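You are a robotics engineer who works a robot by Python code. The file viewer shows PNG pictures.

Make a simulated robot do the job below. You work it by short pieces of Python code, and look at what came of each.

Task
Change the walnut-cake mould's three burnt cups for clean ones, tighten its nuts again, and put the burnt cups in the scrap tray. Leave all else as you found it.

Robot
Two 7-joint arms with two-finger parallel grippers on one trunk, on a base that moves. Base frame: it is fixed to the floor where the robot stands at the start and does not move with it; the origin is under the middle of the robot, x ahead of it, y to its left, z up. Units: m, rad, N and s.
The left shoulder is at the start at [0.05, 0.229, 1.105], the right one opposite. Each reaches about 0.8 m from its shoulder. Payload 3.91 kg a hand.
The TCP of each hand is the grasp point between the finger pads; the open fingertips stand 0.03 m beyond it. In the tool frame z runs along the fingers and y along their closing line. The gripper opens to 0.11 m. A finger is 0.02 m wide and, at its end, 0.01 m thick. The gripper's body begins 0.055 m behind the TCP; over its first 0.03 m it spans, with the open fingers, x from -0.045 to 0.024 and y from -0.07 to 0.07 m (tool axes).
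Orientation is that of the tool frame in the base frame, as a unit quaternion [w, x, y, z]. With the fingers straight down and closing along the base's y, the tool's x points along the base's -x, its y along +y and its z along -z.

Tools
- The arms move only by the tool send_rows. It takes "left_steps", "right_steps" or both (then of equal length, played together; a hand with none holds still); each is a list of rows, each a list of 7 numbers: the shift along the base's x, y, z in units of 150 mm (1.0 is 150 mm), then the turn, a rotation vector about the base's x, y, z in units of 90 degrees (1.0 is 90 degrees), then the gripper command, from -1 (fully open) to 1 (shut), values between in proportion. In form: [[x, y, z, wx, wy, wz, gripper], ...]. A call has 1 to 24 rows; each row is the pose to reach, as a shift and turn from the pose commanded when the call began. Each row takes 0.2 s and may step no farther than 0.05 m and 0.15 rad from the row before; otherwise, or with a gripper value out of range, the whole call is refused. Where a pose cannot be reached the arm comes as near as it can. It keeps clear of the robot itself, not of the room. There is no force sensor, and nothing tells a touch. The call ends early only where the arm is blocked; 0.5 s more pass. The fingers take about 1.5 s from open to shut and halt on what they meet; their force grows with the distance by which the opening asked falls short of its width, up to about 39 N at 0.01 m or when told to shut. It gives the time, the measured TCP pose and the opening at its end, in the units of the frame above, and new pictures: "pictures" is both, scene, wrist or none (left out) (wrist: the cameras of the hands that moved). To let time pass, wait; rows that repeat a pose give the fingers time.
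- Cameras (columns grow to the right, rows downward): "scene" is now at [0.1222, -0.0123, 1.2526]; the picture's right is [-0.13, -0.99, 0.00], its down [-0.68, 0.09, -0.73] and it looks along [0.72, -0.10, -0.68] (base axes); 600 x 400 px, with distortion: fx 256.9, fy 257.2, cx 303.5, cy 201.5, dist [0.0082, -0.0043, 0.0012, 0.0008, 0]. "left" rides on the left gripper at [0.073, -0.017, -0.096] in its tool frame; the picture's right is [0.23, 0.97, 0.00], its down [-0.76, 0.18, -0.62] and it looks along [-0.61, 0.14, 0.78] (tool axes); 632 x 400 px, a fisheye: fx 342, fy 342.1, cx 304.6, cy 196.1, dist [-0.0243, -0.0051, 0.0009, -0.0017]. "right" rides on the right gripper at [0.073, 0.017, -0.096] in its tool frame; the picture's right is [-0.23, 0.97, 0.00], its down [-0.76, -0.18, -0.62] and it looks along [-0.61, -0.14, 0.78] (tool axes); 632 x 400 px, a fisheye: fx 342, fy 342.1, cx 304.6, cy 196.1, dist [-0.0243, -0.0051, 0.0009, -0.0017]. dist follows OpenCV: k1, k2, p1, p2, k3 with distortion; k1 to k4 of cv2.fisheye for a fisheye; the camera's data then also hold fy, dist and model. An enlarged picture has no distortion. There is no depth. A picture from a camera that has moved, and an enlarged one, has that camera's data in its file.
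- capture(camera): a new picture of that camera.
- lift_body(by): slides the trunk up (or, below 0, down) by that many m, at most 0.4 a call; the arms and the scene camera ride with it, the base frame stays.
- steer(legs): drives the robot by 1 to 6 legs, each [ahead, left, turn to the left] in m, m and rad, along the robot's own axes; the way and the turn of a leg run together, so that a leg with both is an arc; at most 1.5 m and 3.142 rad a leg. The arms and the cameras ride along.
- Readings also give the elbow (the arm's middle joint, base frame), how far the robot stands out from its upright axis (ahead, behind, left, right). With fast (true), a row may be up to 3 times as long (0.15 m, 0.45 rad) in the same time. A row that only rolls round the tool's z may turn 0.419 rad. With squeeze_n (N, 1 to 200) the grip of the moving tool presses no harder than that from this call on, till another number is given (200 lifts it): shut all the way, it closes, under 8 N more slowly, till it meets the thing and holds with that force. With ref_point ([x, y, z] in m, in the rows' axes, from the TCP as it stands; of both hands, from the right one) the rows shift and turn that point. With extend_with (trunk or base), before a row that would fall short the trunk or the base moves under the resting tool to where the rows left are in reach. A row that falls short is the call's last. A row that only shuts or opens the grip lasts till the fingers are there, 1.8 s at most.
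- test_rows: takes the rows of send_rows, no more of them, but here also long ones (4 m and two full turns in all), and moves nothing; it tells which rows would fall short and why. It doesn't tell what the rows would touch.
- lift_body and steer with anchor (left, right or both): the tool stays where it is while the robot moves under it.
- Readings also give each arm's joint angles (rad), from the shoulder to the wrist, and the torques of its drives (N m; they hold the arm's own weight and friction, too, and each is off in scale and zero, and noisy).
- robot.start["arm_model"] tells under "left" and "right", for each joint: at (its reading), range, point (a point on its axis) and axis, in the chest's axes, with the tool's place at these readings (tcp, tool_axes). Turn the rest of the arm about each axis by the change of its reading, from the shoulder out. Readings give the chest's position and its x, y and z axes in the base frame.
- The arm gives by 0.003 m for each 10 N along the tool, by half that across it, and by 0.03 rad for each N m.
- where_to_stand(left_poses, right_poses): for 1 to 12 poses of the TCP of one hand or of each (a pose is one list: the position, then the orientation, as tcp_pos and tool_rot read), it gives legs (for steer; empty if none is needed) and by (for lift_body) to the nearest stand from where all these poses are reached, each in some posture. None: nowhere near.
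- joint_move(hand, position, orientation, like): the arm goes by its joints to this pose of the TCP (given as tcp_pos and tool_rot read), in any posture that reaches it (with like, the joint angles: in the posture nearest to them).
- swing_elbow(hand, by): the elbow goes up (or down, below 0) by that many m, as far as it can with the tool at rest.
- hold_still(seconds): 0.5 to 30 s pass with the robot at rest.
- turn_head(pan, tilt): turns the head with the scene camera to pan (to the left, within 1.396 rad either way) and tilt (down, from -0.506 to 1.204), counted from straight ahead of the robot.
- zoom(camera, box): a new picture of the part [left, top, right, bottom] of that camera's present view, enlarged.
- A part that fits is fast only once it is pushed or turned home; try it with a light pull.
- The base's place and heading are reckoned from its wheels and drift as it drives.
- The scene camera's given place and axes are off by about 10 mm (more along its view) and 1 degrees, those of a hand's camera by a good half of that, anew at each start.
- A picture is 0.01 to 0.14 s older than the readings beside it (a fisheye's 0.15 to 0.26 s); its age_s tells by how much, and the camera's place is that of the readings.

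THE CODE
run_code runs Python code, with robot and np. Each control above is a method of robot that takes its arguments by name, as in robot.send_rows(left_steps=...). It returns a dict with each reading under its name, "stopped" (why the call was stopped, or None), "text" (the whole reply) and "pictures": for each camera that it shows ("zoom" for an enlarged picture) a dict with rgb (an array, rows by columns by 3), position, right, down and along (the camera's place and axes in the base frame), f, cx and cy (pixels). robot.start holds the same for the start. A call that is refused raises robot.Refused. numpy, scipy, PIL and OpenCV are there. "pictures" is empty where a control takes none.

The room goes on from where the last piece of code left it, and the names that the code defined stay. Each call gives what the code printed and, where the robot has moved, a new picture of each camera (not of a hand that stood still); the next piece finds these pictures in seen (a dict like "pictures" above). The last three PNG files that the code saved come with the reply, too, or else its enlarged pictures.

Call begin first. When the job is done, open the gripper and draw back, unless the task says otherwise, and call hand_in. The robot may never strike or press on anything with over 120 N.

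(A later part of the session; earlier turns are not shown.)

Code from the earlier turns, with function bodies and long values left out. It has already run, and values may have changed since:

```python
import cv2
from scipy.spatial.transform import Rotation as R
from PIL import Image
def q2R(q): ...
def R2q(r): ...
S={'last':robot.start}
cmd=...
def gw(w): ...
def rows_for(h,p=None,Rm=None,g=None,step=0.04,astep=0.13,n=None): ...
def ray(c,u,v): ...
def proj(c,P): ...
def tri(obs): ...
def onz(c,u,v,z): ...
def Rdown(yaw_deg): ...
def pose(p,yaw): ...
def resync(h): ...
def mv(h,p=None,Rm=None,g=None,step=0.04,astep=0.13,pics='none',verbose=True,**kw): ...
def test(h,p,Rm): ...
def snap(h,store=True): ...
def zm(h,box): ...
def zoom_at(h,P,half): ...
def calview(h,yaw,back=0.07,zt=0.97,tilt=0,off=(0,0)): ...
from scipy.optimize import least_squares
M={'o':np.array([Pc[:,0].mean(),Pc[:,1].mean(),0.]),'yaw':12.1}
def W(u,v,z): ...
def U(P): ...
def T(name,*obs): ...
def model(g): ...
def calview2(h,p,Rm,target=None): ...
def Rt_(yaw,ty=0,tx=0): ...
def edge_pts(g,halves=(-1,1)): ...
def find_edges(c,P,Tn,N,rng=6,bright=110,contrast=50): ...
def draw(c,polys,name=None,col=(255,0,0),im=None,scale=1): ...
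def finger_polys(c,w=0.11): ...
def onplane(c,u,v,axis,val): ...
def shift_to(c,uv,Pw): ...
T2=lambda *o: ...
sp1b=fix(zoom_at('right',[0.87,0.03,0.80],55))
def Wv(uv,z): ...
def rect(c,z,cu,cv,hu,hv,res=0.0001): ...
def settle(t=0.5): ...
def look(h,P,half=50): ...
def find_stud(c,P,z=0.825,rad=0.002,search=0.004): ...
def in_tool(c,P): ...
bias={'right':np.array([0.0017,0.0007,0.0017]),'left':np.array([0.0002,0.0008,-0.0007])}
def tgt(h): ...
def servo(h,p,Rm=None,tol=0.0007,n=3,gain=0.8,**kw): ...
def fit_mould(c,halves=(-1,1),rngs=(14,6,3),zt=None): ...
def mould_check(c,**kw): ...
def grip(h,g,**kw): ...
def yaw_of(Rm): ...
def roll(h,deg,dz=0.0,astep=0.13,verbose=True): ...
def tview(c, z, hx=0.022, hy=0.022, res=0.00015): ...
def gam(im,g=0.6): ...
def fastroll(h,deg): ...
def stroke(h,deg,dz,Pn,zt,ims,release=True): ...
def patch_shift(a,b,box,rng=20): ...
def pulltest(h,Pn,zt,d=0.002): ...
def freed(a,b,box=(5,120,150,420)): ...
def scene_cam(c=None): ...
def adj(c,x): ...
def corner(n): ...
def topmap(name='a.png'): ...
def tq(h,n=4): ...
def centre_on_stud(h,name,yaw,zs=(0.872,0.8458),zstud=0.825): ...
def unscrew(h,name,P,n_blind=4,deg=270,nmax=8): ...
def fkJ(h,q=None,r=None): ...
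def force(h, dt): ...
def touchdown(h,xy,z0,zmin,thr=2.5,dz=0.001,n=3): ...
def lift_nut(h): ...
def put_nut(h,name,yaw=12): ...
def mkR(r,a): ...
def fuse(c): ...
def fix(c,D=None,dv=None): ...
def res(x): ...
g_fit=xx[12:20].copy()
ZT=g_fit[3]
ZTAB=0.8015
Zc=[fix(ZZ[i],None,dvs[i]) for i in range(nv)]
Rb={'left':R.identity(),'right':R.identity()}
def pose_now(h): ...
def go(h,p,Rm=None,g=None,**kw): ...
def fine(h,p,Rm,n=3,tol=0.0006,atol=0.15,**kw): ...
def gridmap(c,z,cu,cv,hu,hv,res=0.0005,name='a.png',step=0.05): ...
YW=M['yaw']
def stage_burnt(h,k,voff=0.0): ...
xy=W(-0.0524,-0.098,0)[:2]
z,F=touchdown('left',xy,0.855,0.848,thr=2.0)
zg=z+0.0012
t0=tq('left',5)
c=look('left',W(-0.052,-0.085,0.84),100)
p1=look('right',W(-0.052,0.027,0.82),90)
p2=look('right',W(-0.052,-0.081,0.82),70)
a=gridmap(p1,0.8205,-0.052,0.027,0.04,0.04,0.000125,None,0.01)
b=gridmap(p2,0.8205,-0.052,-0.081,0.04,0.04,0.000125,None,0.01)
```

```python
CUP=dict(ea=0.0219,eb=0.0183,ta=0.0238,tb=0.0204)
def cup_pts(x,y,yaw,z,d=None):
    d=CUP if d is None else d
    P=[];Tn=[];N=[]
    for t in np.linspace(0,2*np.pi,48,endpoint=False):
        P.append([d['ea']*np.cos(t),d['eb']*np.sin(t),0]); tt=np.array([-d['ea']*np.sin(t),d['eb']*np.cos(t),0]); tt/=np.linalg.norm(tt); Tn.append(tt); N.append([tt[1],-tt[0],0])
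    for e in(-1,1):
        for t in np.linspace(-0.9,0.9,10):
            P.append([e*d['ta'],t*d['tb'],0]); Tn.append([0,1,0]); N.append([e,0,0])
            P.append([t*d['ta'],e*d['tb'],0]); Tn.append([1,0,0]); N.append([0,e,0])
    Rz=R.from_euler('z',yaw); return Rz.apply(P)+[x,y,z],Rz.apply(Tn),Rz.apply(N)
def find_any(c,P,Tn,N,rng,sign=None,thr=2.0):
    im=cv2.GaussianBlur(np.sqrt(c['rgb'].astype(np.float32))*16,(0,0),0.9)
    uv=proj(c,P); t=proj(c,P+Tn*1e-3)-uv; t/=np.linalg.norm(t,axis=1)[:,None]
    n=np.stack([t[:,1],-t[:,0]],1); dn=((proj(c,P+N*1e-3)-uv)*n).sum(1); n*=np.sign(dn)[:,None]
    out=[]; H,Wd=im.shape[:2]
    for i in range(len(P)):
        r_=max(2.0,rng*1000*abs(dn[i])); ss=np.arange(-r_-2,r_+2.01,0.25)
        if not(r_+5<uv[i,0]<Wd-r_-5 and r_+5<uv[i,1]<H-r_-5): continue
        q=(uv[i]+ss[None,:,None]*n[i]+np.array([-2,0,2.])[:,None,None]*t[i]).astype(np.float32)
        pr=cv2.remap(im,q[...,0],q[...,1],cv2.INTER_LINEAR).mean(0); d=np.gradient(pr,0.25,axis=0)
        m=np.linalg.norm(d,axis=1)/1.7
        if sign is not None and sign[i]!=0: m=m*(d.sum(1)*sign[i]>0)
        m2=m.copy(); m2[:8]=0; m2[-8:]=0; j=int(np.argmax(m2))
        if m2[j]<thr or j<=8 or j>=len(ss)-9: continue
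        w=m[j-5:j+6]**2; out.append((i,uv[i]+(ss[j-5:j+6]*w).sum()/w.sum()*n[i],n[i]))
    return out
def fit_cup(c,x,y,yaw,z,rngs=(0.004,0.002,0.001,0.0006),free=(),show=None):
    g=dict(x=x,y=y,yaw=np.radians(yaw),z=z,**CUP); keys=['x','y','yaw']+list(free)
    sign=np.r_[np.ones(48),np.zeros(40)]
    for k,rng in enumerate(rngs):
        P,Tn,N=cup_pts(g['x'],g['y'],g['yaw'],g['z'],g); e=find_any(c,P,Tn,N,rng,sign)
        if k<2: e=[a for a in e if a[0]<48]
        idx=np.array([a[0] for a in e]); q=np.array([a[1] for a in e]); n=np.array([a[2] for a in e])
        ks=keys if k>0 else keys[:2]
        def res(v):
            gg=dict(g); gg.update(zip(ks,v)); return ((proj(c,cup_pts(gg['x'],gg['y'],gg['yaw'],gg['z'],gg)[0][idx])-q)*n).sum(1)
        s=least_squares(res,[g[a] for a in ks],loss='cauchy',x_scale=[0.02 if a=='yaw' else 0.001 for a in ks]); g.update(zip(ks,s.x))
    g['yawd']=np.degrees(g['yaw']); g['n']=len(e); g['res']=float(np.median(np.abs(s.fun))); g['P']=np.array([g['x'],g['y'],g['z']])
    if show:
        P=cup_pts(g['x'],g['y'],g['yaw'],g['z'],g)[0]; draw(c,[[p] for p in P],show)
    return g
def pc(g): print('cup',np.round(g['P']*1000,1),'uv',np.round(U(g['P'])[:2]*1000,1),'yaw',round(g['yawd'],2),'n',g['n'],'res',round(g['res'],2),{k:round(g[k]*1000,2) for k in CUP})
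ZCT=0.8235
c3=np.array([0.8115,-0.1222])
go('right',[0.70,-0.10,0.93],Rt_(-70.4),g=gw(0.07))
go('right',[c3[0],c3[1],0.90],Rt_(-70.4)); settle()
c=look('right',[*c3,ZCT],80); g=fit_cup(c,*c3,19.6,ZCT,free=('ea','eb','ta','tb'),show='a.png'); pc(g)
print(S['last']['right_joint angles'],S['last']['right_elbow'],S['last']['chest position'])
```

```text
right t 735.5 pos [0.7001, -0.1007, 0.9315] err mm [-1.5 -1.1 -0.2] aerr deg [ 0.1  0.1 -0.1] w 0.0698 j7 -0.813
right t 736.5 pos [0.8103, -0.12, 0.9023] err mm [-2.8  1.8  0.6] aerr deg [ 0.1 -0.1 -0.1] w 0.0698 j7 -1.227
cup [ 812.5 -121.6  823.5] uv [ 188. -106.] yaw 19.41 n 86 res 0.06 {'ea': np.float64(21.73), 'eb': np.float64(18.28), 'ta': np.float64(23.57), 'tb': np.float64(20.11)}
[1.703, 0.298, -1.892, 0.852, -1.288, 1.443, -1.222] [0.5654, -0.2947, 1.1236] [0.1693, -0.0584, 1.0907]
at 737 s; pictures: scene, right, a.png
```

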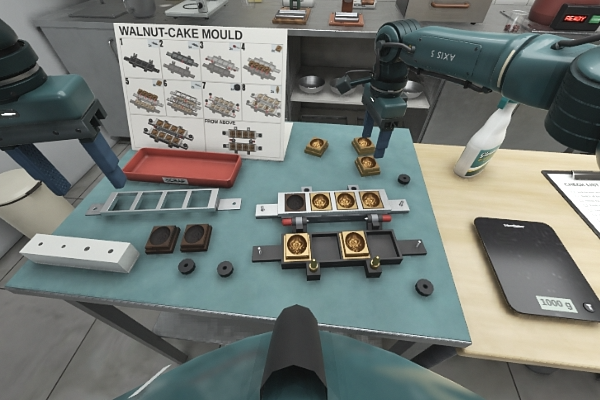

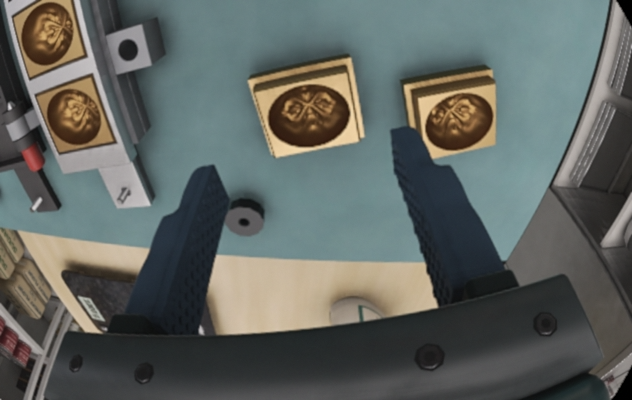

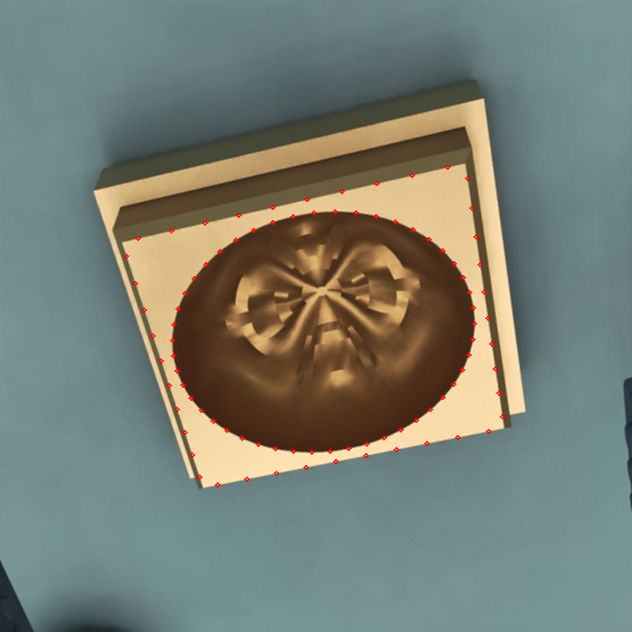

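```python
obs=[];dims=[]
Pq=W(0.052,-0.027,ZT)
for i in (1,3,4,7,10,12,13,14,17,18):
    try:
        gq=fit_cup(Zc[i],Pq[0],Pq[1],YW,ZT,rngs=(0.002,0.001,0.0006,0.0005),free=('ea','eb','ta','tb'))
        if gq['res']<0.3: obs.append((Zc[i],*proj(Zc[i],gq['P'])[0])); dims.append([gq[k] for k in CUP])
    except Exception as ex: print(i,ex)
Pt,e=tri(obs); print(np.round(U(Pt)*1000,2),e); print(np.round(np.array(dims)*1000,2))
dm=np.median(dims,0)*(1-(Pt[2]-ZT)/0.22); CUP=dict(zip(CUP,map(float,dm))); print(CUP)
g=fit_cup(c,*c3,19.6,ZCT,free=('z',)); pc(g)
# flange corners of the spare cup
for uv in[(95,190),(485,99),(525,412),(190,478)]:
    print([np.round(R.from_euler('z',-g['yaw']).apply(onz(c,*uv,g['z']-dz)-g['P'])*1000,1)[:2].tolist() for dz in(0.010,0.011,0.012)])
for uv in[(104,168),(477,80)]:
    print([np.round(R.from_euler('z',-g['yaw']).apply(onz(c,*uv,g['z']-dz)-g['P'])*1000,1)[:2].tolist() for dz in(0.021,0.022,0.023)])
```

```text
[ 51.89 -26.88 832.35] [0.0, 0.0, 0.0, 0.0, 0.0, 0.0, 0.0, 0.0, 0.0, 0.0]
[[21.55 18.15 23.8  20.3 ]
 [21.73 18.24 23.86 20.36]
 [21.71 18.24 23.83 20.37]
 [21.72 18.22 23.82 20.37]
 [21.72 18.22 23.84 20.36]
 [21.72 18.27 23.81 20.32]
 [21.77 18.28 23.8  20.32]
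 [21.77 18.29 23.83 20.35]
 [21.7  18.26 23.82 20.36]
 [21.77 18.27 23.8  20.32]]
{'ea': 0.021693895637485302, 'eb': 0.018225778678647823, 'ta': 0.023788503672431176, 'tb': 0.02032717177530263}
cup [ 812.5 -121.5  823.5] uv [ 188. -106.] yaw 20.03 n 88 res 0.48 {'ea': 21.69, 'eb': 18.23, 'ta': 23.79, 'tb': 20.33}
[[-26.9, 24.9], [-27.1, 24.6], [-27.4, 24.3]]
[[28.2, 24.1], [28.3, 23.8], [28.3, 23.5]]
[[27.5, -24.2], [27.5, -24.8], [27.6, -25.4]]
[[-27.7, -23.5], [-28.0, -24.1], [-28.2, -24.6]]
[[-27.2, 24.5], [-27.5, 24.2], [-27.7, 23.9]]
[[28.2, 23.7], [28.3, 23.4], [28.4, 23.1]]
at 737 s; pictures: none, as the robot has not moved
```

```python
CUP=dict(ea=0.02173,eb=0.01828,ta=0.02357,tb=0.02011)
RN=(0.004,0.002,0.0007,0.0004,0.0004)
def cup_in_tool(h,guessP,guess_yaw,half=85,show=None,rngs=RN):
    c=look(h,guessP,half); g=fit_cup(c,guessP[0],guessP[1],guess_yaw,guessP[2],rngs=rngs,free=('z',),show=show)
    g['tool']=in_tool(c,g['P']); g['dyaw']=(g['yawd']-yaw_of(c['Rt']))%180-90; g['c']=c; g['rel']=g['P']-c['tcp']
    print('cup',np.round(g['P']*1000,1),'uv',np.round(U(g['P'])[:2]*1000,1),'yaw',round(g['yawd'],2),'| tool',np.round(g['tool']*1000,2),'dyaw',round(g['dyaw'],2),'n',g['n'],'res',round(g['res'],2))
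    return g
g=cup_in_tool('right',[0.8125,-0.1216,ZCT],19.4)
Pc3=g['P'].copy(); y3=g['yawd']
go('right',[Pc3[0],Pc3[1],0.875],Rt_(y3-90),g=gw(0.058))
c=fine('right',[Pc3[0],Pc3[1],0.860],Rt_(y3-90),step=0.01)
g=cup_in_tool('right',Pc3,y3,show='a.png')
```

```text
cup [ 812.5 -121.6  823.5] uv [ 188. -106.] yaw 19.41 | tool [-1.43  1.46 78.14] dyaw -0.0 n 88 res 0.06
right t 737.7 pos [0.8104, -0.1216, 0.8767] err mm [-3.7 -0.4  0. ] aerr deg [-0.1 -0.1  0.1] w 0.0577 j7 -1.23
fine right 3 err [ 0.7 -0.7 -0.3] [ 0.   -0.11 -0.01] bias [1.8 0.2 0.5] [ 0.03  0.3  -0.03]
cup [ 812.3 -121.9  823.4] uv [ 187.7 -106.3] yaw 19.42 | tool [ 0.68 -0.85 36.29] dyaw 0.02 n 88 res 0.15
at 742 s; pictures: scene, right, a.png
```

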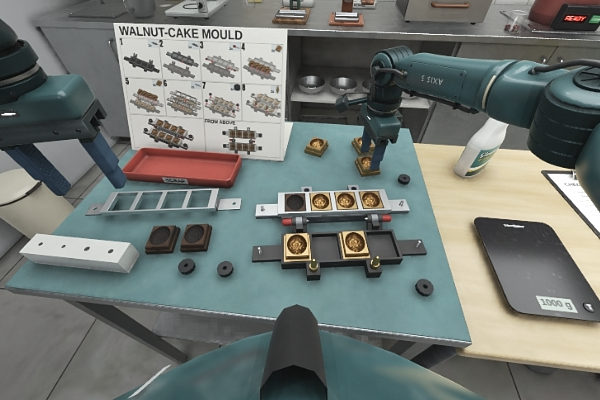

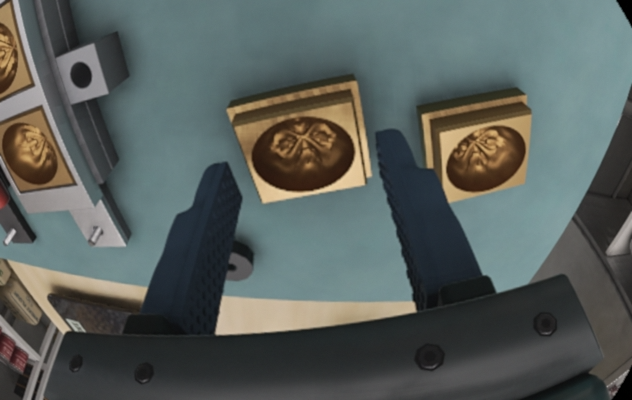

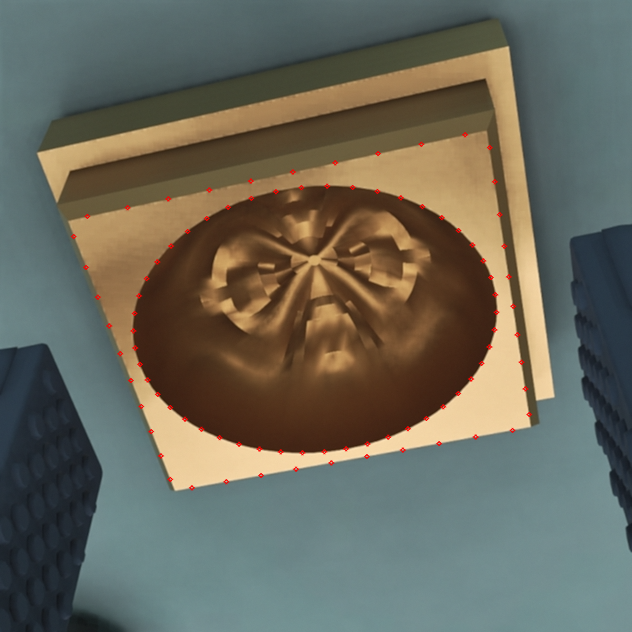

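```python
def grab_cup(h,g,xoff=0.0,depth=0.0207):
    # xoff: wanted place of the cup's centre along the tool's x
    want=g['c']['Rt'].apply([xoff,0,depth]); p=cmd[h]['p']+(g['rel']-want)
    mv(h,[p[0],p[1],cmd[h]['p'][2]],verbose=False); t0=tq(h,3)
    mv(h,p,step=0.004,verbose=False); settle(); print('F',np.round(force(h,tq(h,3)-t0),1))
    g2=cup_in_tool(h,g['P'],g['yawd'],half=100)
    grip(h,1.0)
    mv(h,cmd[h]['p']+[0,0,0.004],step=0.002,verbose=False)
    mv(h,cmd[h]['p']+[0,0,0.03],step=0.01,verbose=False); settle()
    return cup_in_tool(h,g2['P']+[0,0,0.034],g['yawd'],half=100,show='a.png')
gh=grab_cup('right',g)
```

```text
F [-0.1 -0.1 -0. ]
cup [ 812.  -121.5  822.6] uv [ 187.5 -105.8] yaw 19.41 | tool [-0.11  0.13 21.07] dyaw -0.0 n 88 res 0.13
grip right w 0.0495 pos [0.8122, -0.1228, 0.8457] 
cup [ 812.4 -120.6  856.6] uv [ 188.1 -105.1] yaw 19.55 | tool [ 0.2  -0.25 21.15] dyaw 0.08 n 87 res 0.12
at 749 s; pictures: scene, right, a.png
```

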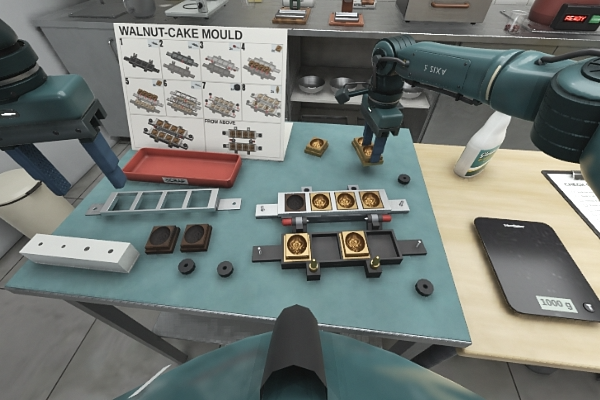

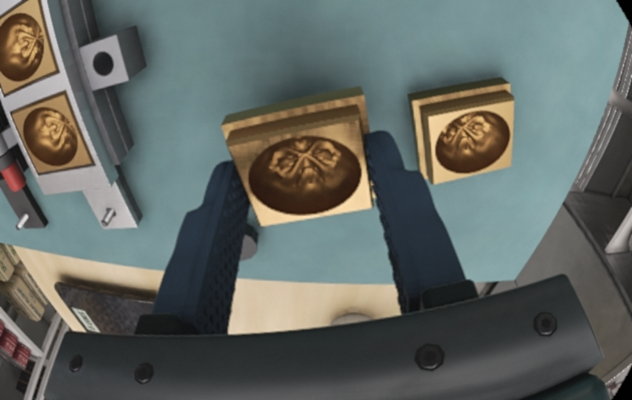

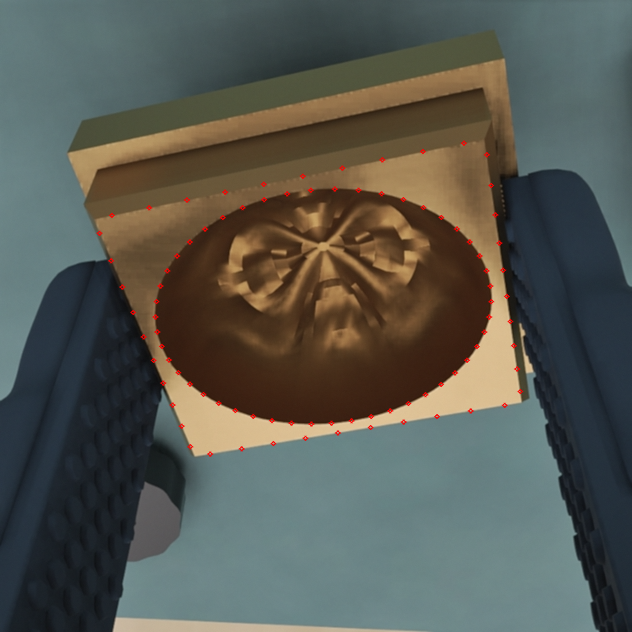

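```python
ZR=0.8205; HD=0.0520; PT=0.05395
def base_pts(x,y,yaw,sgn,z=ZR):
    P=[];Tn=[];N=[];K=[]
    for v in np.arange(-0.108,0.1081,0.004):
        for e in(-1,1):
            if e==sgn and 0.039<abs(v)<0.069: continue
            if e==-sgn and 0.05<abs(v)<0.1: continue
            P.append([sgn*HD+e*0.03285,v,z]); Tn.append([0,1,0]); N.append([e,0,0]); K.append(0)
    for k in range(4):
        cv=(k-1.5)*PT
        for e in(-1,1):
            for t in np.linspace(-0.9,0.9,9):
                P.append([sgn*HD+e*0.02855,cv+t*0.0251,z]); Tn.append([0,1,0]); N.append([e,0,0]); K.append(1)
                P.append([sgn*HD+t*0.02855,cv+e*0.0251,z]); Tn.append([1,0,0]); N.append([0,e,0]); K.append(2)
    Rz=R.from_euler('z',yaw); return Rz.apply(P)+[x,y,0],Rz.apply(Tn),Rz.apply(N),np.array(K)
def box_pts(P,yawd,a,b,z0,z1):
    return np.array([R.from_euler('z',yawd,degrees=True).apply([i*a,j*b,0])+[P[0],P[1],z] for i in(-1,1) for j in(-1,1) for z in(z0,z1)])
def occl_mask(c,hulls,w):
    m=np.zeros(c['rgb'].shape[:2],np.uint8); hs=list(hulls)
    for sg in(-1,1):
        hs.append(c['tcp']+c['Rt'].apply([[x,sg*(w/2+y),z] for x in(-0.0115,0.0115) for y,z in((-0.001,0.031),(0.011,0.031),(-0.001,-0.03),(0.022,-0.03),(0.019,0.012))]))
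    for H in hs:
        cv2.fillConvexPoly(m,cv2.convexHull(np.round(proj(c,H)).astype(np.int32)),1)
    return cv2.dilate(m,np.ones((7,7),np.uint8))
filled={-1:[1,3],1:[0,1,2,3]}
def fit_base(c,sgn,held=None,w=0.05,show=None,extra=[]):
    hulls=[box_pts(W(sgn*HD,(k-1.5)*PT,0),YW,0.025,0.0215,ZR+0.002,ZT) for k in filled[sgn]]+extra
    if held is not None: hulls+=[box_pts(held['P'],held['yawd'],0.028,0.0245,held['z']-0.022,held['z']-0.011),box_pts(held['P'],held['yawd'],0.025,0.0215,held['z']-0.011,held['z'])]
    m=occl_mask(c,hulls,w); g=np.array([M['o'][0],M['o'][1],np.radians(M['yaw'])])
    for rng in(0.0018,0.001,0.0005,0.0004):
        P,Tn,N,K=base_pts(*g,sgn); uv=np.round(proj(c,P)).astype(int)
        ok=np.array([0<=a<m.shape[1] and 0<=b<m.shape[0] and not m[b,a] for a,b in uv])
        sign=np.where(K==0,0,1)
        e=[a for a in find_any(c,P,Tn,N,rng,sign,thr=0.8) if ok[a[0]]]
        idx=np.array([a[0] for a in e]); q=np.array([a[1] for a in e]); n=np.array([a[2] for a in e])
        s=least_squares(lambda v:((proj(c,base_pts(*v,sgn)[0][idx])-q)*n).sum(1),g,loss='cauchy',x_scale=[0.001,0.001,0.02]); g=s.x
    print('base shift',np.round((g[:2]-M['o'][:2])*1000,2),'dyaw',round(np.degrees(g[2])-M['yaw'],2),'n',[int((K[idx]==k).sum()) for k in range(3)],'res',[round(float(np.median(np.abs(s.fun[K[idx]==k]))),2) if (K[idx]==k).any() else None for k in range(3)])
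    if show:
        im=draw(c,[[p] for p in base_pts(*g,sgn)[0][idx]],im=gam(c['rgb'],0.65),col=(0,255,0))
        if held is not None:
            fp=box_pts(held['P'],held['yawd'],0.0278,0.0243,ZR,ZR)[[0,2,6,4,0]]; im=draw(c,[fp],im=im)
        Image.fromarray(im).save(show)
    return g
def cup_offset(h,sgn,k,guess,half=130,show='a.png',extra=[]):
    c=look(h,guess+[0,0,-0.008],half); gh=fit_cup(c,guess[0],guess[1],YW,guess[2],rngs=RN,free=('z',))
    gb=fit_base(c,sgn,held=gh,show=show,extra=extra)
    Pp=np.r_[gb[:2],0]+R.from_euler('z',gb[2]).apply([sgn*HD,(k-1.5)*PT,0])
    d=(Pp-gh['P'])[:2]; da=np.degrees(gb[2])-gh['yawd']
    print('cup z',round(gh['z']*1000,1),'tool',np.round(in_tool(c,gh['P'])*1000,2),'res',round(gh['res'],2),'| to pocket uv',np.round(R.from_euler('z',-gb[2]).apply([*d,0])[:2]*1000,2),'dyaw',round(da,2))
    return d,da,gh
def held_guess(h,gh):
    c=pose_now(h); return c['tcp']+c['Rt'].apply(gh['tool'])
p=tgt('right'); go('right',[p[0],p[1],0.925],step=0.015)
Pp=W(-HD,0.5*PT,0)
go('right',[Pp[0],Pp[1],0.925],Rt_(YW-90),step=0.03)
c=fine('right',[Pp[0],Pp[1],0.882],Rt_(YW-90),step=0.01,n=2)
d,da,g2=cup_offset('right',-1,2,held_guess('right',gh))
```

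```text
right t 750.2 pos [0.8125, -0.1209, 0.9249] err mm [-0.8  0.1 -0.6] aerr deg [ 0.  -0.   0.2] w 0.0495 j7 -1.241
right t 752.7 pos [0.549, -0.0418, 0.9248] err mm [-2.8 -0.3 -0.7] aerr deg [ 0.2 -0.4 -0. ] w 0.0495 j7 -0.152
fine right 0 err [-0.1  0.2 -0.2] [ 0.11  0.02 -0.06] bias [1.8 0.2 0.5] [ 0.03  0.3  -0.03]
base shift [-0.35 -0.43] dyaw -0.3 n [19, 12, 8] res [0.29, 0.43, 0.34]
cup z 860.5 tool [ 0.14 -0.27 21.32] res 0.17 | to pocket uv [ 0.07 -0.47] dyaw -0.2
at 755 s; pictures: scene, right, a.png
```

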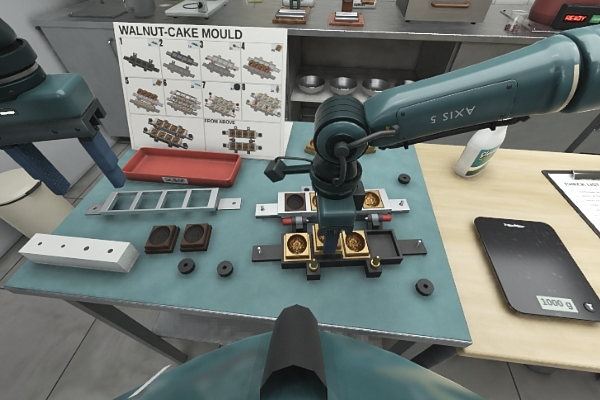

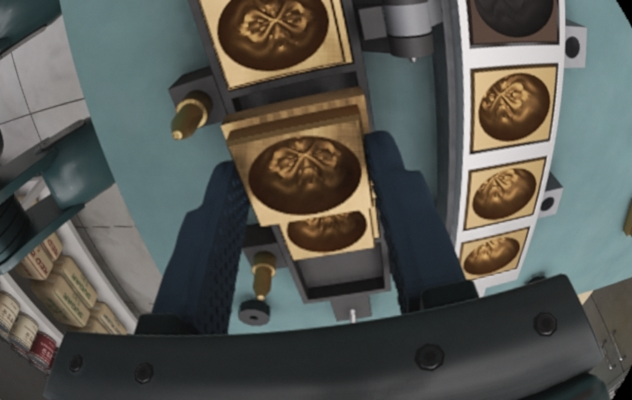

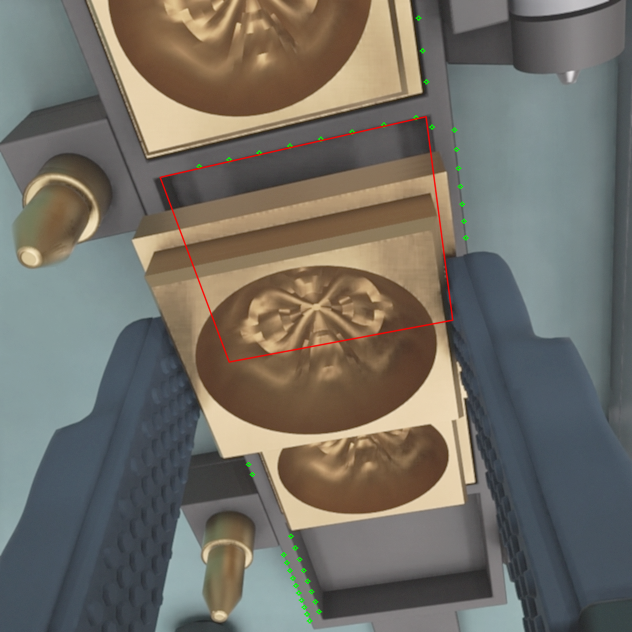

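```python
def nudge(h,d,da,dz=0.0,step=0.004):
    mv(h,cmd[h]['p']+[d[0],d[1],dz],R.from_euler('z',da,degrees=True)*cmd[h]['R'],step=step,verbose=False); settle()
nudge('right',d,da,dz=0.8450-g2['z'])
d,da,g2=cup_offset('right',-1,2,held_guess('right',gh))
```

```text
base shift [-0.67 -0.62] dyaw -0.26 n [15, 7, 9] res [0.43, 0.17, 0.26]
cup z 845.4 tool [ 0.14 -0.27 21.3 ] res 0.19 | to pocket uv [-0.53  0.11] dyaw -0.09
at 756 s; pictures: scene, right, a.png
```

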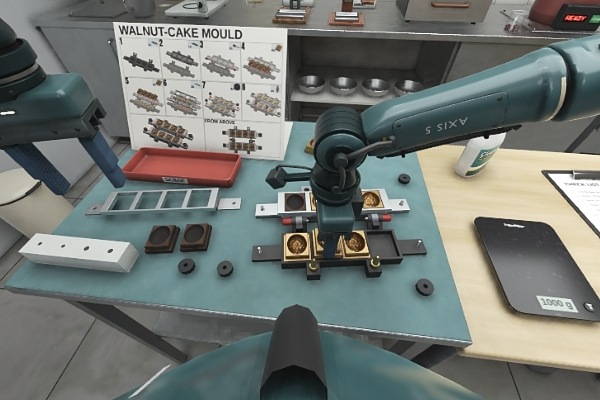

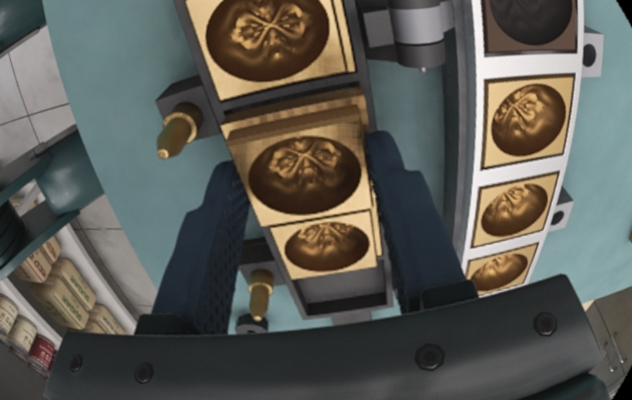

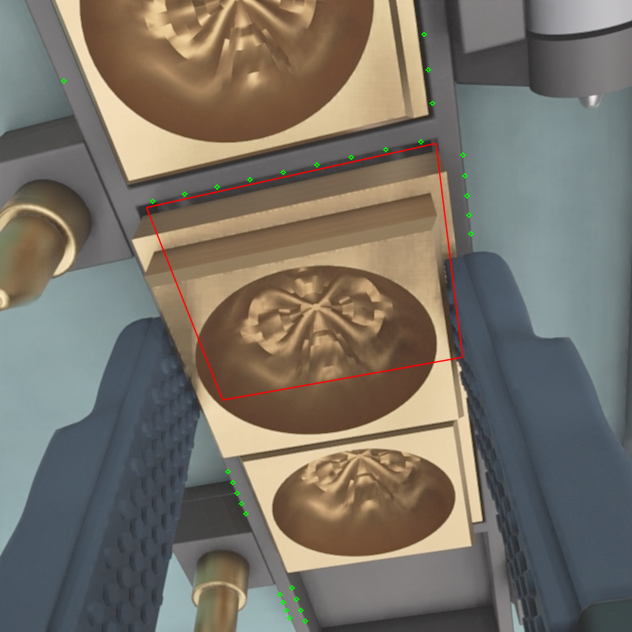

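```python
def descend(h,total,thr=2.5,dz=0.001,t0=None,lat=4.0):
    t0=tq(h,5) if t0 is None else t0; s_=0; log=[]; F=np.zeros(3)
    while s_<total-1e-9:
        mv(h,cmd[h]['p']-[0,0,dz],verbose=False); s_+=dz; F=force(h,tq(h,3)-t0); log.append((round(s_*1000,1),np.round(R.from_euler('z',-YW,degrees=True).apply(F),1).tolist()))
        if F[2]>thr or np.hypot(F[0],F[1])>lat: break
    print('descend',log); return s_,F,t0
nudge('right',d,da)
d,da,g2=cup_offset('right',-1,2,held_guess('right',gh),show=None)
s_,F,t0=descend('right',0.016)
d,da,g2=cup_offset('right',-1,2,held_guess('right',gh))
```

```text
base shift [-0.51 -0.32] dyaw 0.05 n [14, 16, 9] res [1.07, 0.5, 0.17]
cup z 845.5 tool [ 0.14 -0.27 21.31] res 0.16 | to pocket uv [-0.5   0.15] dyaw 0.21
descend [(1.0, [0.1, 0.0, -0.2]), (2.0, [-0.0, 0.2, 0.2]), (3.0, [0.1, 2.8, 0.6]), (4.0, [0.1, 2.7, 0.8]), (5.0, [0.0, 2.6, 0.4]), (6.0, [0.0, 0.6, -0.1]), (7.0, [0.1, 0.2, -0.5]), (8.0, [0.1, 2.5, 0.4]), (9.0, [0.3, 0.5, -0.5]), (10.0, [0.0, 0.1, -0.2]), (11.0, [-0.1, 2.4, 0.1]), (12.0, [0.0, 0.8, -0.4]), (13.0, [0.4, -0.1, 2.2]), (14.0, [0.1, -0.6, 5.6])]
Traceback (most recent call last):
  File "code72", line 11, in <module>
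    d,da,g2=cup_offset('right',-1,2,held_guess('right',gh))
            ~~~~~~~~~~^^^^^^^^^^^^^^^^^^^^^^^^^^^^^^^^^^^^^
  File "code70", line 47, in cup_offset
    gb=fit_base(c,sgn,held=gh,show=show,extra=extra)
  File "code70", line 37, in fit_base
    s=least_squares(lambda v:((proj(c,base_pts(*v,sgn)[0][idx])-q)*n).sum(1),g,loss='cauchy',x_scale=[0.001,0.001,0.02]); g=s.x
  File "code70", line 37, in <lambda>
    s=least_squares(lambda v:((proj(c,base_pts(*v,sgn)[0][idx])-q)*n).sum(1),g,loss='cauchy',x_scale=[0.001,0.001,0.02]); g=s.x
                                      ~~~~~~~~~~~~~~~~~~~^^^^^
IndexError: arrays used as indices must be of integer (or boolean) type
at 777 s; pictures: scene, right, 1144_zoom.png, 1208_zoom.png
```

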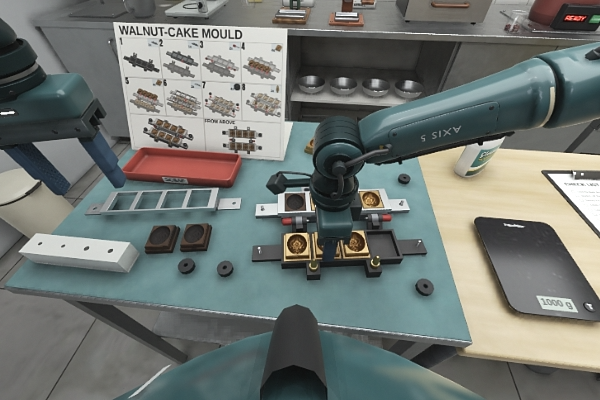

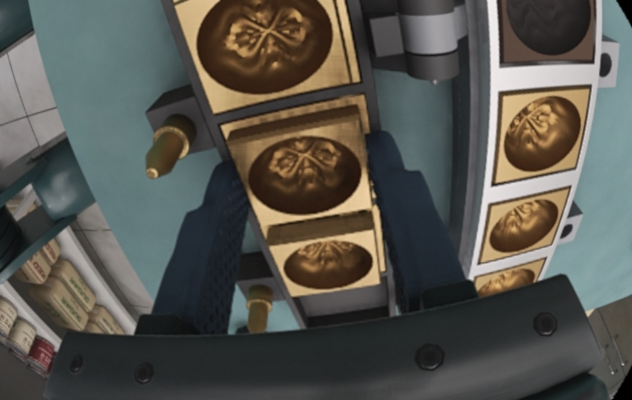

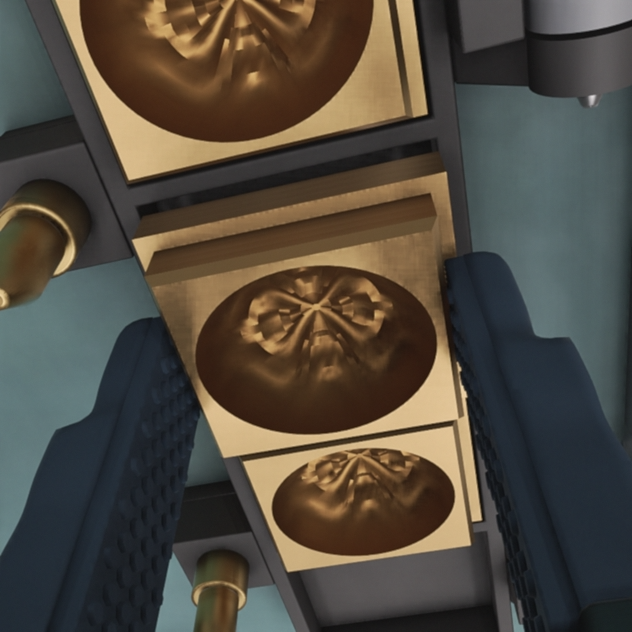

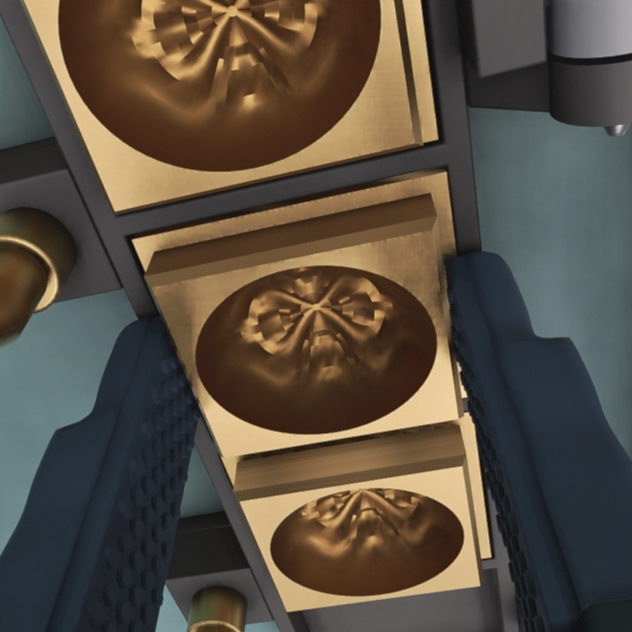

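```python
mv('right',cmd['right']['p']+[0,0,0.0012],verbose=False)
grip('right',gw(0.056)); filled[-1]=[1,2,3]
mv('right',cmd['right']['p']+[0,0,0.02],step=0.005,verbose=False)
go('right',W(-HD,0.035,0.92),g=gw(0.08)); settle()
def check_cups(h,sgn,ks,half=130,target=None):
    c=look(h,W(sgn*HD,(np.mean(ks)-1.5)*PT,ZT) if target is None else target,half)
    for k in ks:
        Pq=W(sgn*HD,(k-1.5)*PT,ZT)
        try:
            g=fit_cup(c,Pq[0],Pq[1],YW,ZT,rngs=RN,free=('z',)); print(k,'off uv',np.round((U(g['P'])-U(Pq))*1000,1),'dyaw',round(g['yawd']-YW,2),g['n'],round(g['res'],2))
        except Exception as ex: print(k,'no fit')
    return c
check_cups('right',-1,[1,2,3])
go('right',[0.70,-0.10,0.93],Rt_(YW),g=gw(0.07))
c2=np.array([0.8955,-0.1135]); 
def Rtilt(yaw,t): return R.from_euler('z',yaw,degrees=True)*R.from_euler('y',-t,degrees=True)*Rdown(0)
for t in(0,10,15,20,25): print('cup2',t,test('right',[*c2,0.84],Rtilt(23,t))[:110])
print(np.round(onz(sp1b,258,445,ZCT),4))
```

```text
grip right w 0.0566 pos [0.5502, -0.0408, 0.8529] 
right t 780.2 pos [0.5488, -0.0322, 0.9186] err mm [-1.3  1.5 -1.9] aerr deg [ 0.  -0.2  0.2] w 0.0796 j7 -0.145
1 off uv [-0.3  1.6  0.2] dyaw -0.02 88 0.18
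2 off uv [0.4 0.8 0.2] dyaw -0.19 88 0.17
3 off uv [-0.2  1.1  0.3] dyaw -0.01 83 0.09
right t 783.8 pos [0.6997, -0.1009, 0.9293] err mm [-2.1 -1.1 -1.2] aerr deg [0.1 0.3 0.1] w 0.0696 j7 -2.246
cup2 0 right hand would fall short: row 1 (row 1: joint 7 at its end (1 is at the shoulder); short by 0.059 m and 0.0
cup2 10 right hand would fall short: row 1 (row 1: joint 7 at its end (1 is at the shoulder); short by 0.032 m and 0.0
cup2 15 right hand would fall short: row 1 (row 1: joint 7 at its end (1 is at the shoulder); short by 0.016 m and 0.0
cup2 20 every row is in reach
cup2 25 every row is in reach
[0.8698 0.0144 0.8235]
at 784 s; pictures: scene, right, 1216_zoom.png
```

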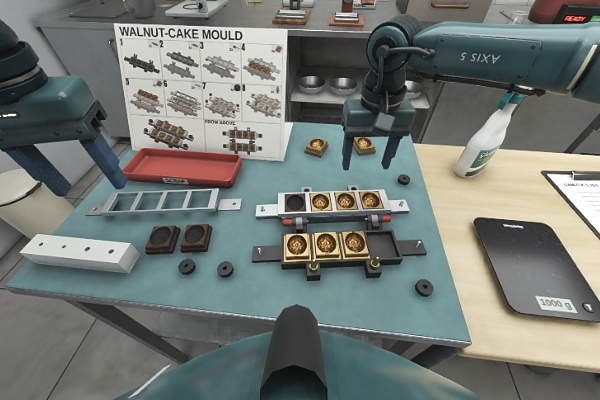

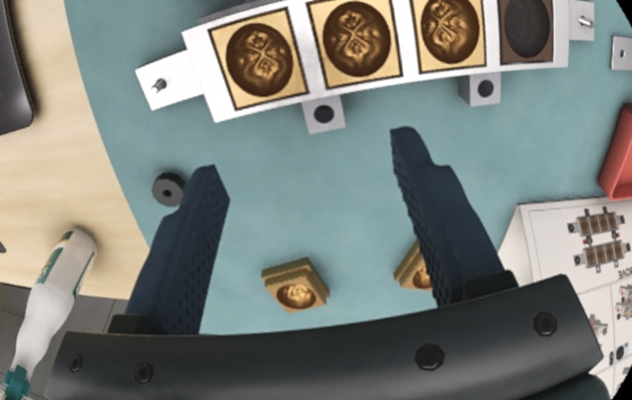

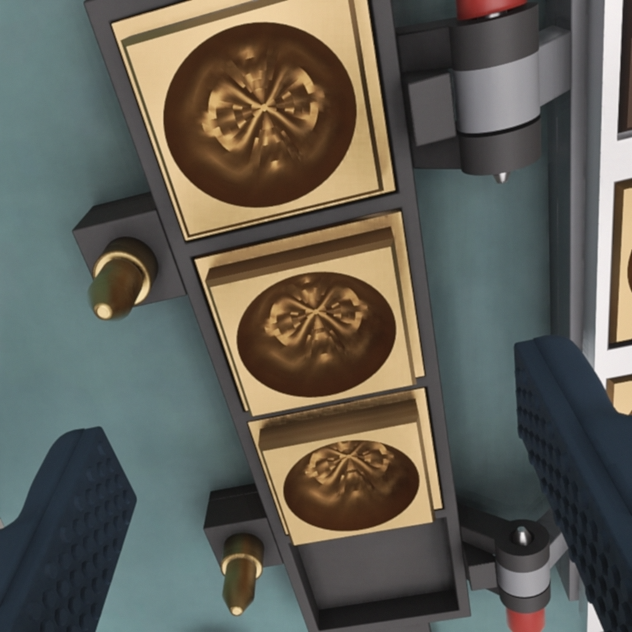

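```python
gq=fit_cup(sp1b,0.8698,0.0144,-17,ZCT,rngs=(0.004,0.003,0.002,0.001,0.0005),show='b.png'); pc(gq)
go('right',[0.80,-0.04,0.91],Rtilt(20,10)); settle()
g1=cup_in_tool('right',[0.8698,0.0144,ZCT],gq['yawd'],half=60,show='a.png')
g2=cup_in_tool('right',[*c2,ZCT],23,half=60)
def tilt_pose(g,yaw,t,back=0.010):
    fw=R.from_euler('z',yaw,degrees=True).apply([1,0,0]); tr=np.radians(t)
    p=g['P']-fw*back; p[2]=g['z']-0.022+0.0018+0.03*np.cos(tr)+0.01*np.sin(tr); return p,Rtilt(yaw,t)
for t in(25,30,35,40):
    print('cup1 long',t,test('right',*tilt_pose(g1,g1['yawd'],t,0.016))[:100])
    print('cup1 short',t,test('right',*tilt_pose(g1,g1['yawd']+90,t,0.016))[:100])
```

```text
cup [871.7  14.2 823.5] uv [274.3  14.4] yaw -16.67 n 83 res 0.33 {'ea': 21.73, 'eb': 18.28, 'ta': 23.57, 'tb': 20.11}
right t 784.8 pos [0.7999, -0.0399, 0.9082] err mm [-1.9 -0.1 -2.3] aerr deg [-0.3  0.2  0. ] w 0.0696 j7 -2.581
cup [870.   16.1 824.1] uv [273.   16.5] yaw -16.64 | tool [-69.38  28.05  97.36] dyaw 53.37 n 78 res 0.18
cup [ 895.7 -110.9  824.7] uv [ 271.6 -113. ] yaw 22.76 | tool [ -50.57 -100.04   93.51] dyaw -87.22 n 42 res 0.24
cup1 long 25 right hand would fall short: row 1 (row 1: the arm is stretched; short by 0.003 m and 0.017 rad; the
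cup1 short 25 right hand would fall short: row 1 (row 1: joint 7 at its end (1 is at the shoulder); short by 0.068
cup1 long 30 every row is in reach
cup1 short 30 right hand would fall short: row 1 (row 1: joint 7 at its end (1 is at the shoulder); short by 0.066
cup1 long 35 every row is in reach
cup1 short 35 right hand would fall short: row 1 (row 1: joint 7 at its end (1 is at the shoulder); short by 0.065
cup1 long 40 every row is in reach
cup1 short 40 right hand would fall short: row 1 (row 1: joint 7 at its end (1 is at the shoulder); short by 0.064
at 785 s; pictures: scene, right, b.png, a.png
```

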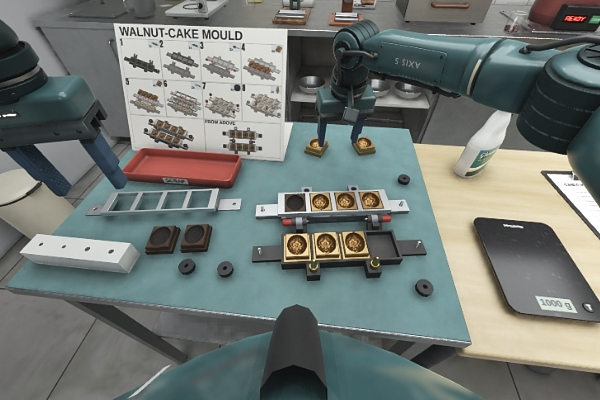

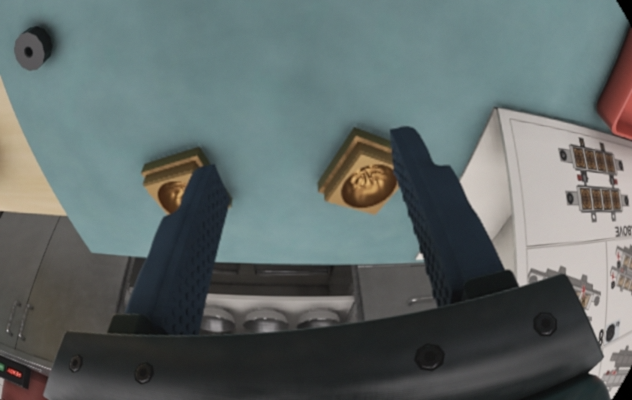

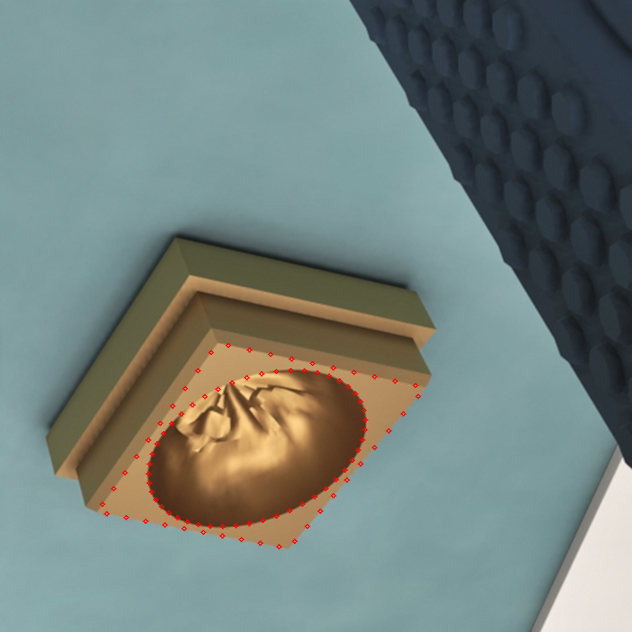

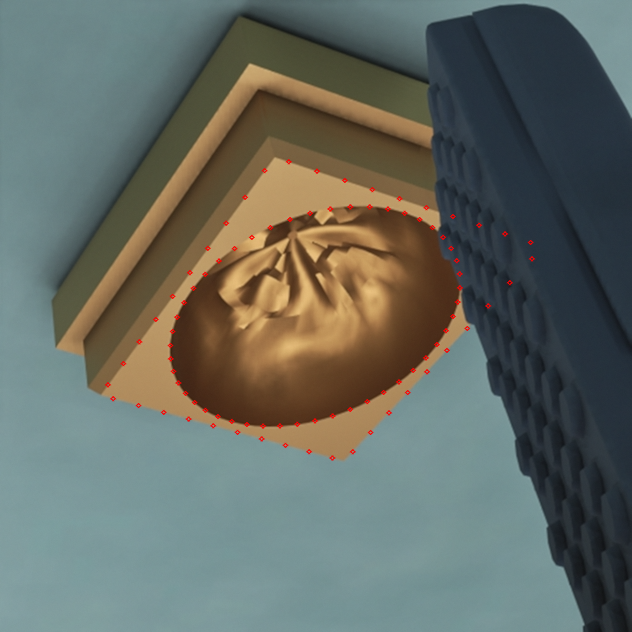

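```python
cr=fix(snap('right',False))
print('board corner',np.round(onz(cr,499,108,ZTAB),4),'rear',np.round(onz(cr,418,262,ZTAB),4))
go('right',[0.70,-0.12,0.98],Rt_(YW))
go('right',[0.56,-0.28,1.03],Rt_(-20))
M0=dict(M); 
def drive(legs):
    r=robot.steer(legs=legs); S['last']=r; print(r['stopped'],r['robot x, y, heading'],r['chest position'],r['chest axes'][0])
    for h in('left','right'):
        c=pose_now(h); cmd[h]['p']=c['tcp']+bias[h]; cmd[h]['R']=Rb[h]*c['Rt']
    return r
r=drive([[0,0,0.45]])
```

```text
board corner [0.8042 0.1012 0.8015] rear [1.0014 0.1129 0.8015]
right t 786.5 pos [0.7006, -0.1198, 0.9802] err mm [-1.2  0.  -0.3] aerr deg [ 0.4 -0.4  0. ] w 0.0696 j7 -2.274
right t 788.1 pos [0.5601, -0.2809, 1.0279] err mm [-1.7 -1.1 -2.6] aerr deg [ 0.4  0.1 -0. ] w 0.0696 j7 -1.679
None [0.1697, -0.0568, 0.607] [0.1689, -0.0584, 1.0892] [0.8211, 0.5708, 0.0]
at 790 s; pictures: scene, right, left
```

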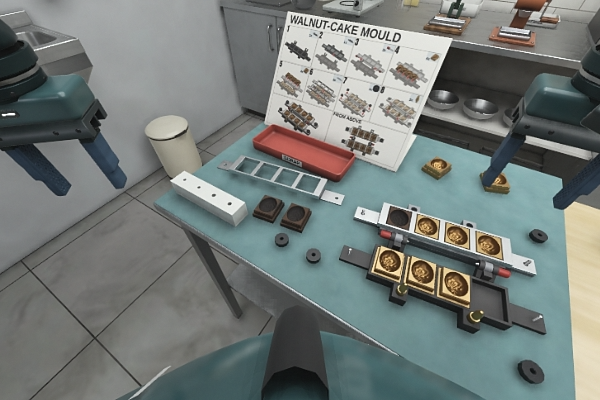

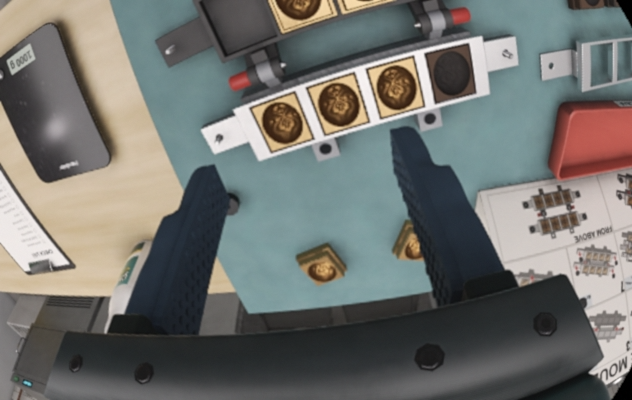

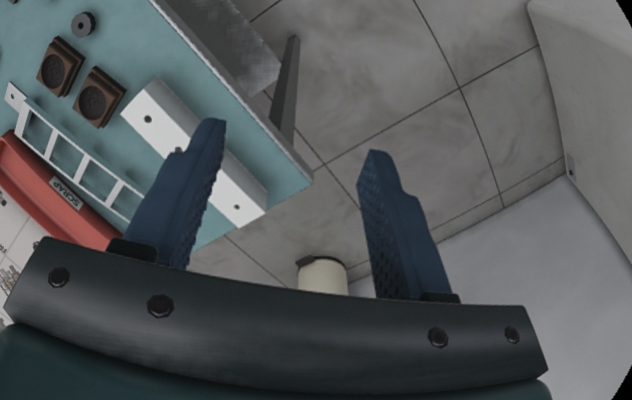

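```python
go('right',W(0.02,-0.02,0.96),Rt_(YW)); settle()
c=look('right',W(0.052,-0.02,ZT),150)
f=fit_mould(c,halves=(1,),rngs=(25,14,6,3)); print(f)
gg=g_fit.copy(); gg[:3]=f[0],f[1],np.radians(f[2])
draw(c,[[p] for p in edge_pts(gg,(1,))[0]],'a.png')
```

```text
right t 790.6 pos [0.63, -0.0742, 0.9615] err mm [-2.  -1.8  1. ] aerr deg [-0.2 -0.2 -0.1] w 0.0696 j7 -1.796
(np.float64(0.6067734368432579), np.float64(-0.0630032066902535), np.float64(11.189511891451756), 76, 0.2579377721098061)
at 791 s; pictures: scene, right, a.png
```

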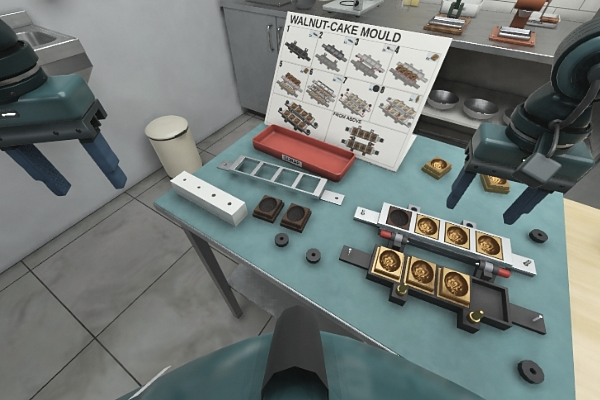

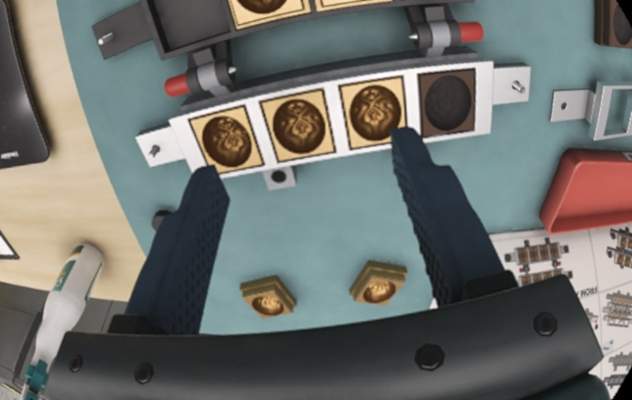

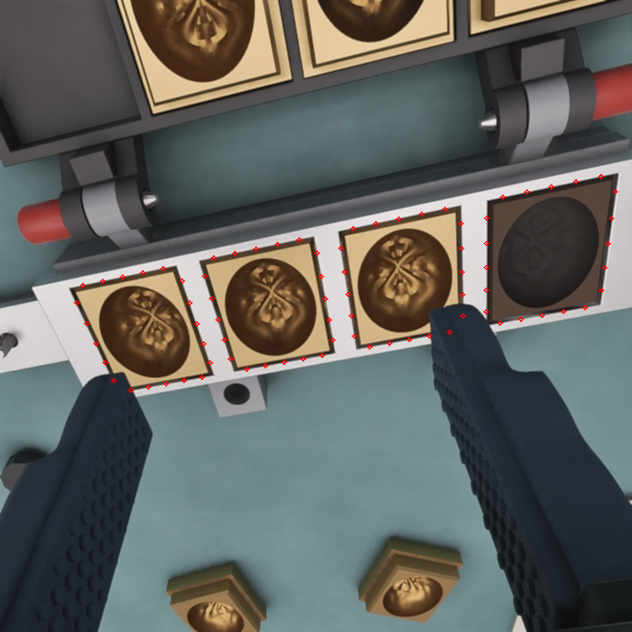

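```python
M['o']=np.array([f[0],f[1],0]); M['yaw']=f[2]; YW=M['yaw']
P1=W(0.273,0.0165,ZCT); y1=YW-28.7; P2=W(0.2716,-0.113,ZCT); y2=YW+10.7
go('right',W(0.10,-0.10,0.94),Rt_(-110),g=gw(0.06))
go('right',W(0.16,-0.08,0.93),Rt_(-230))
go('right',W(0.18,-0.06,0.92),Rt_(-270))
print(test('right',[P1[0],P1[1],0.89],Rt_(y1-270))[:200]); print(test('right',[P1[0],P1[1],0.844],Rt_(y1-270))[:200])
print(test('right',[P2[0],P2[1],0.844],Rt_(y2-270))[:200])
print(S['last']['right_joint angles'])
```

```text
right t 794.8 pos [0.7253, -0.1419, 0.9392] err mm [-0.7 -0.4 -1.3] aerr deg [-0.5  0.2 -0.3] w 0.0594 j7 -0.063
right t 798.9 pos [0.7788, -0.1117, 0.9315] err mm [-2.2 -1.5  1. ] aerr deg [ 0.3  0.3 -0.1] w 0.0594 j7 1.916
right t 800.5 pos [0.7953, -0.0878, 0.9205] err mm [-1.5 -1.1 -0. ] aerr deg [ 0.4  0.1 -0.3] w 0.0594 j7 2.602
every row is in reach
every row is in reach
every row is in reach
[1.916, 1.033, -2.0, 1.501, -1.375, 1.452, 2.602]
at 800 s; pictures: scene, right
```

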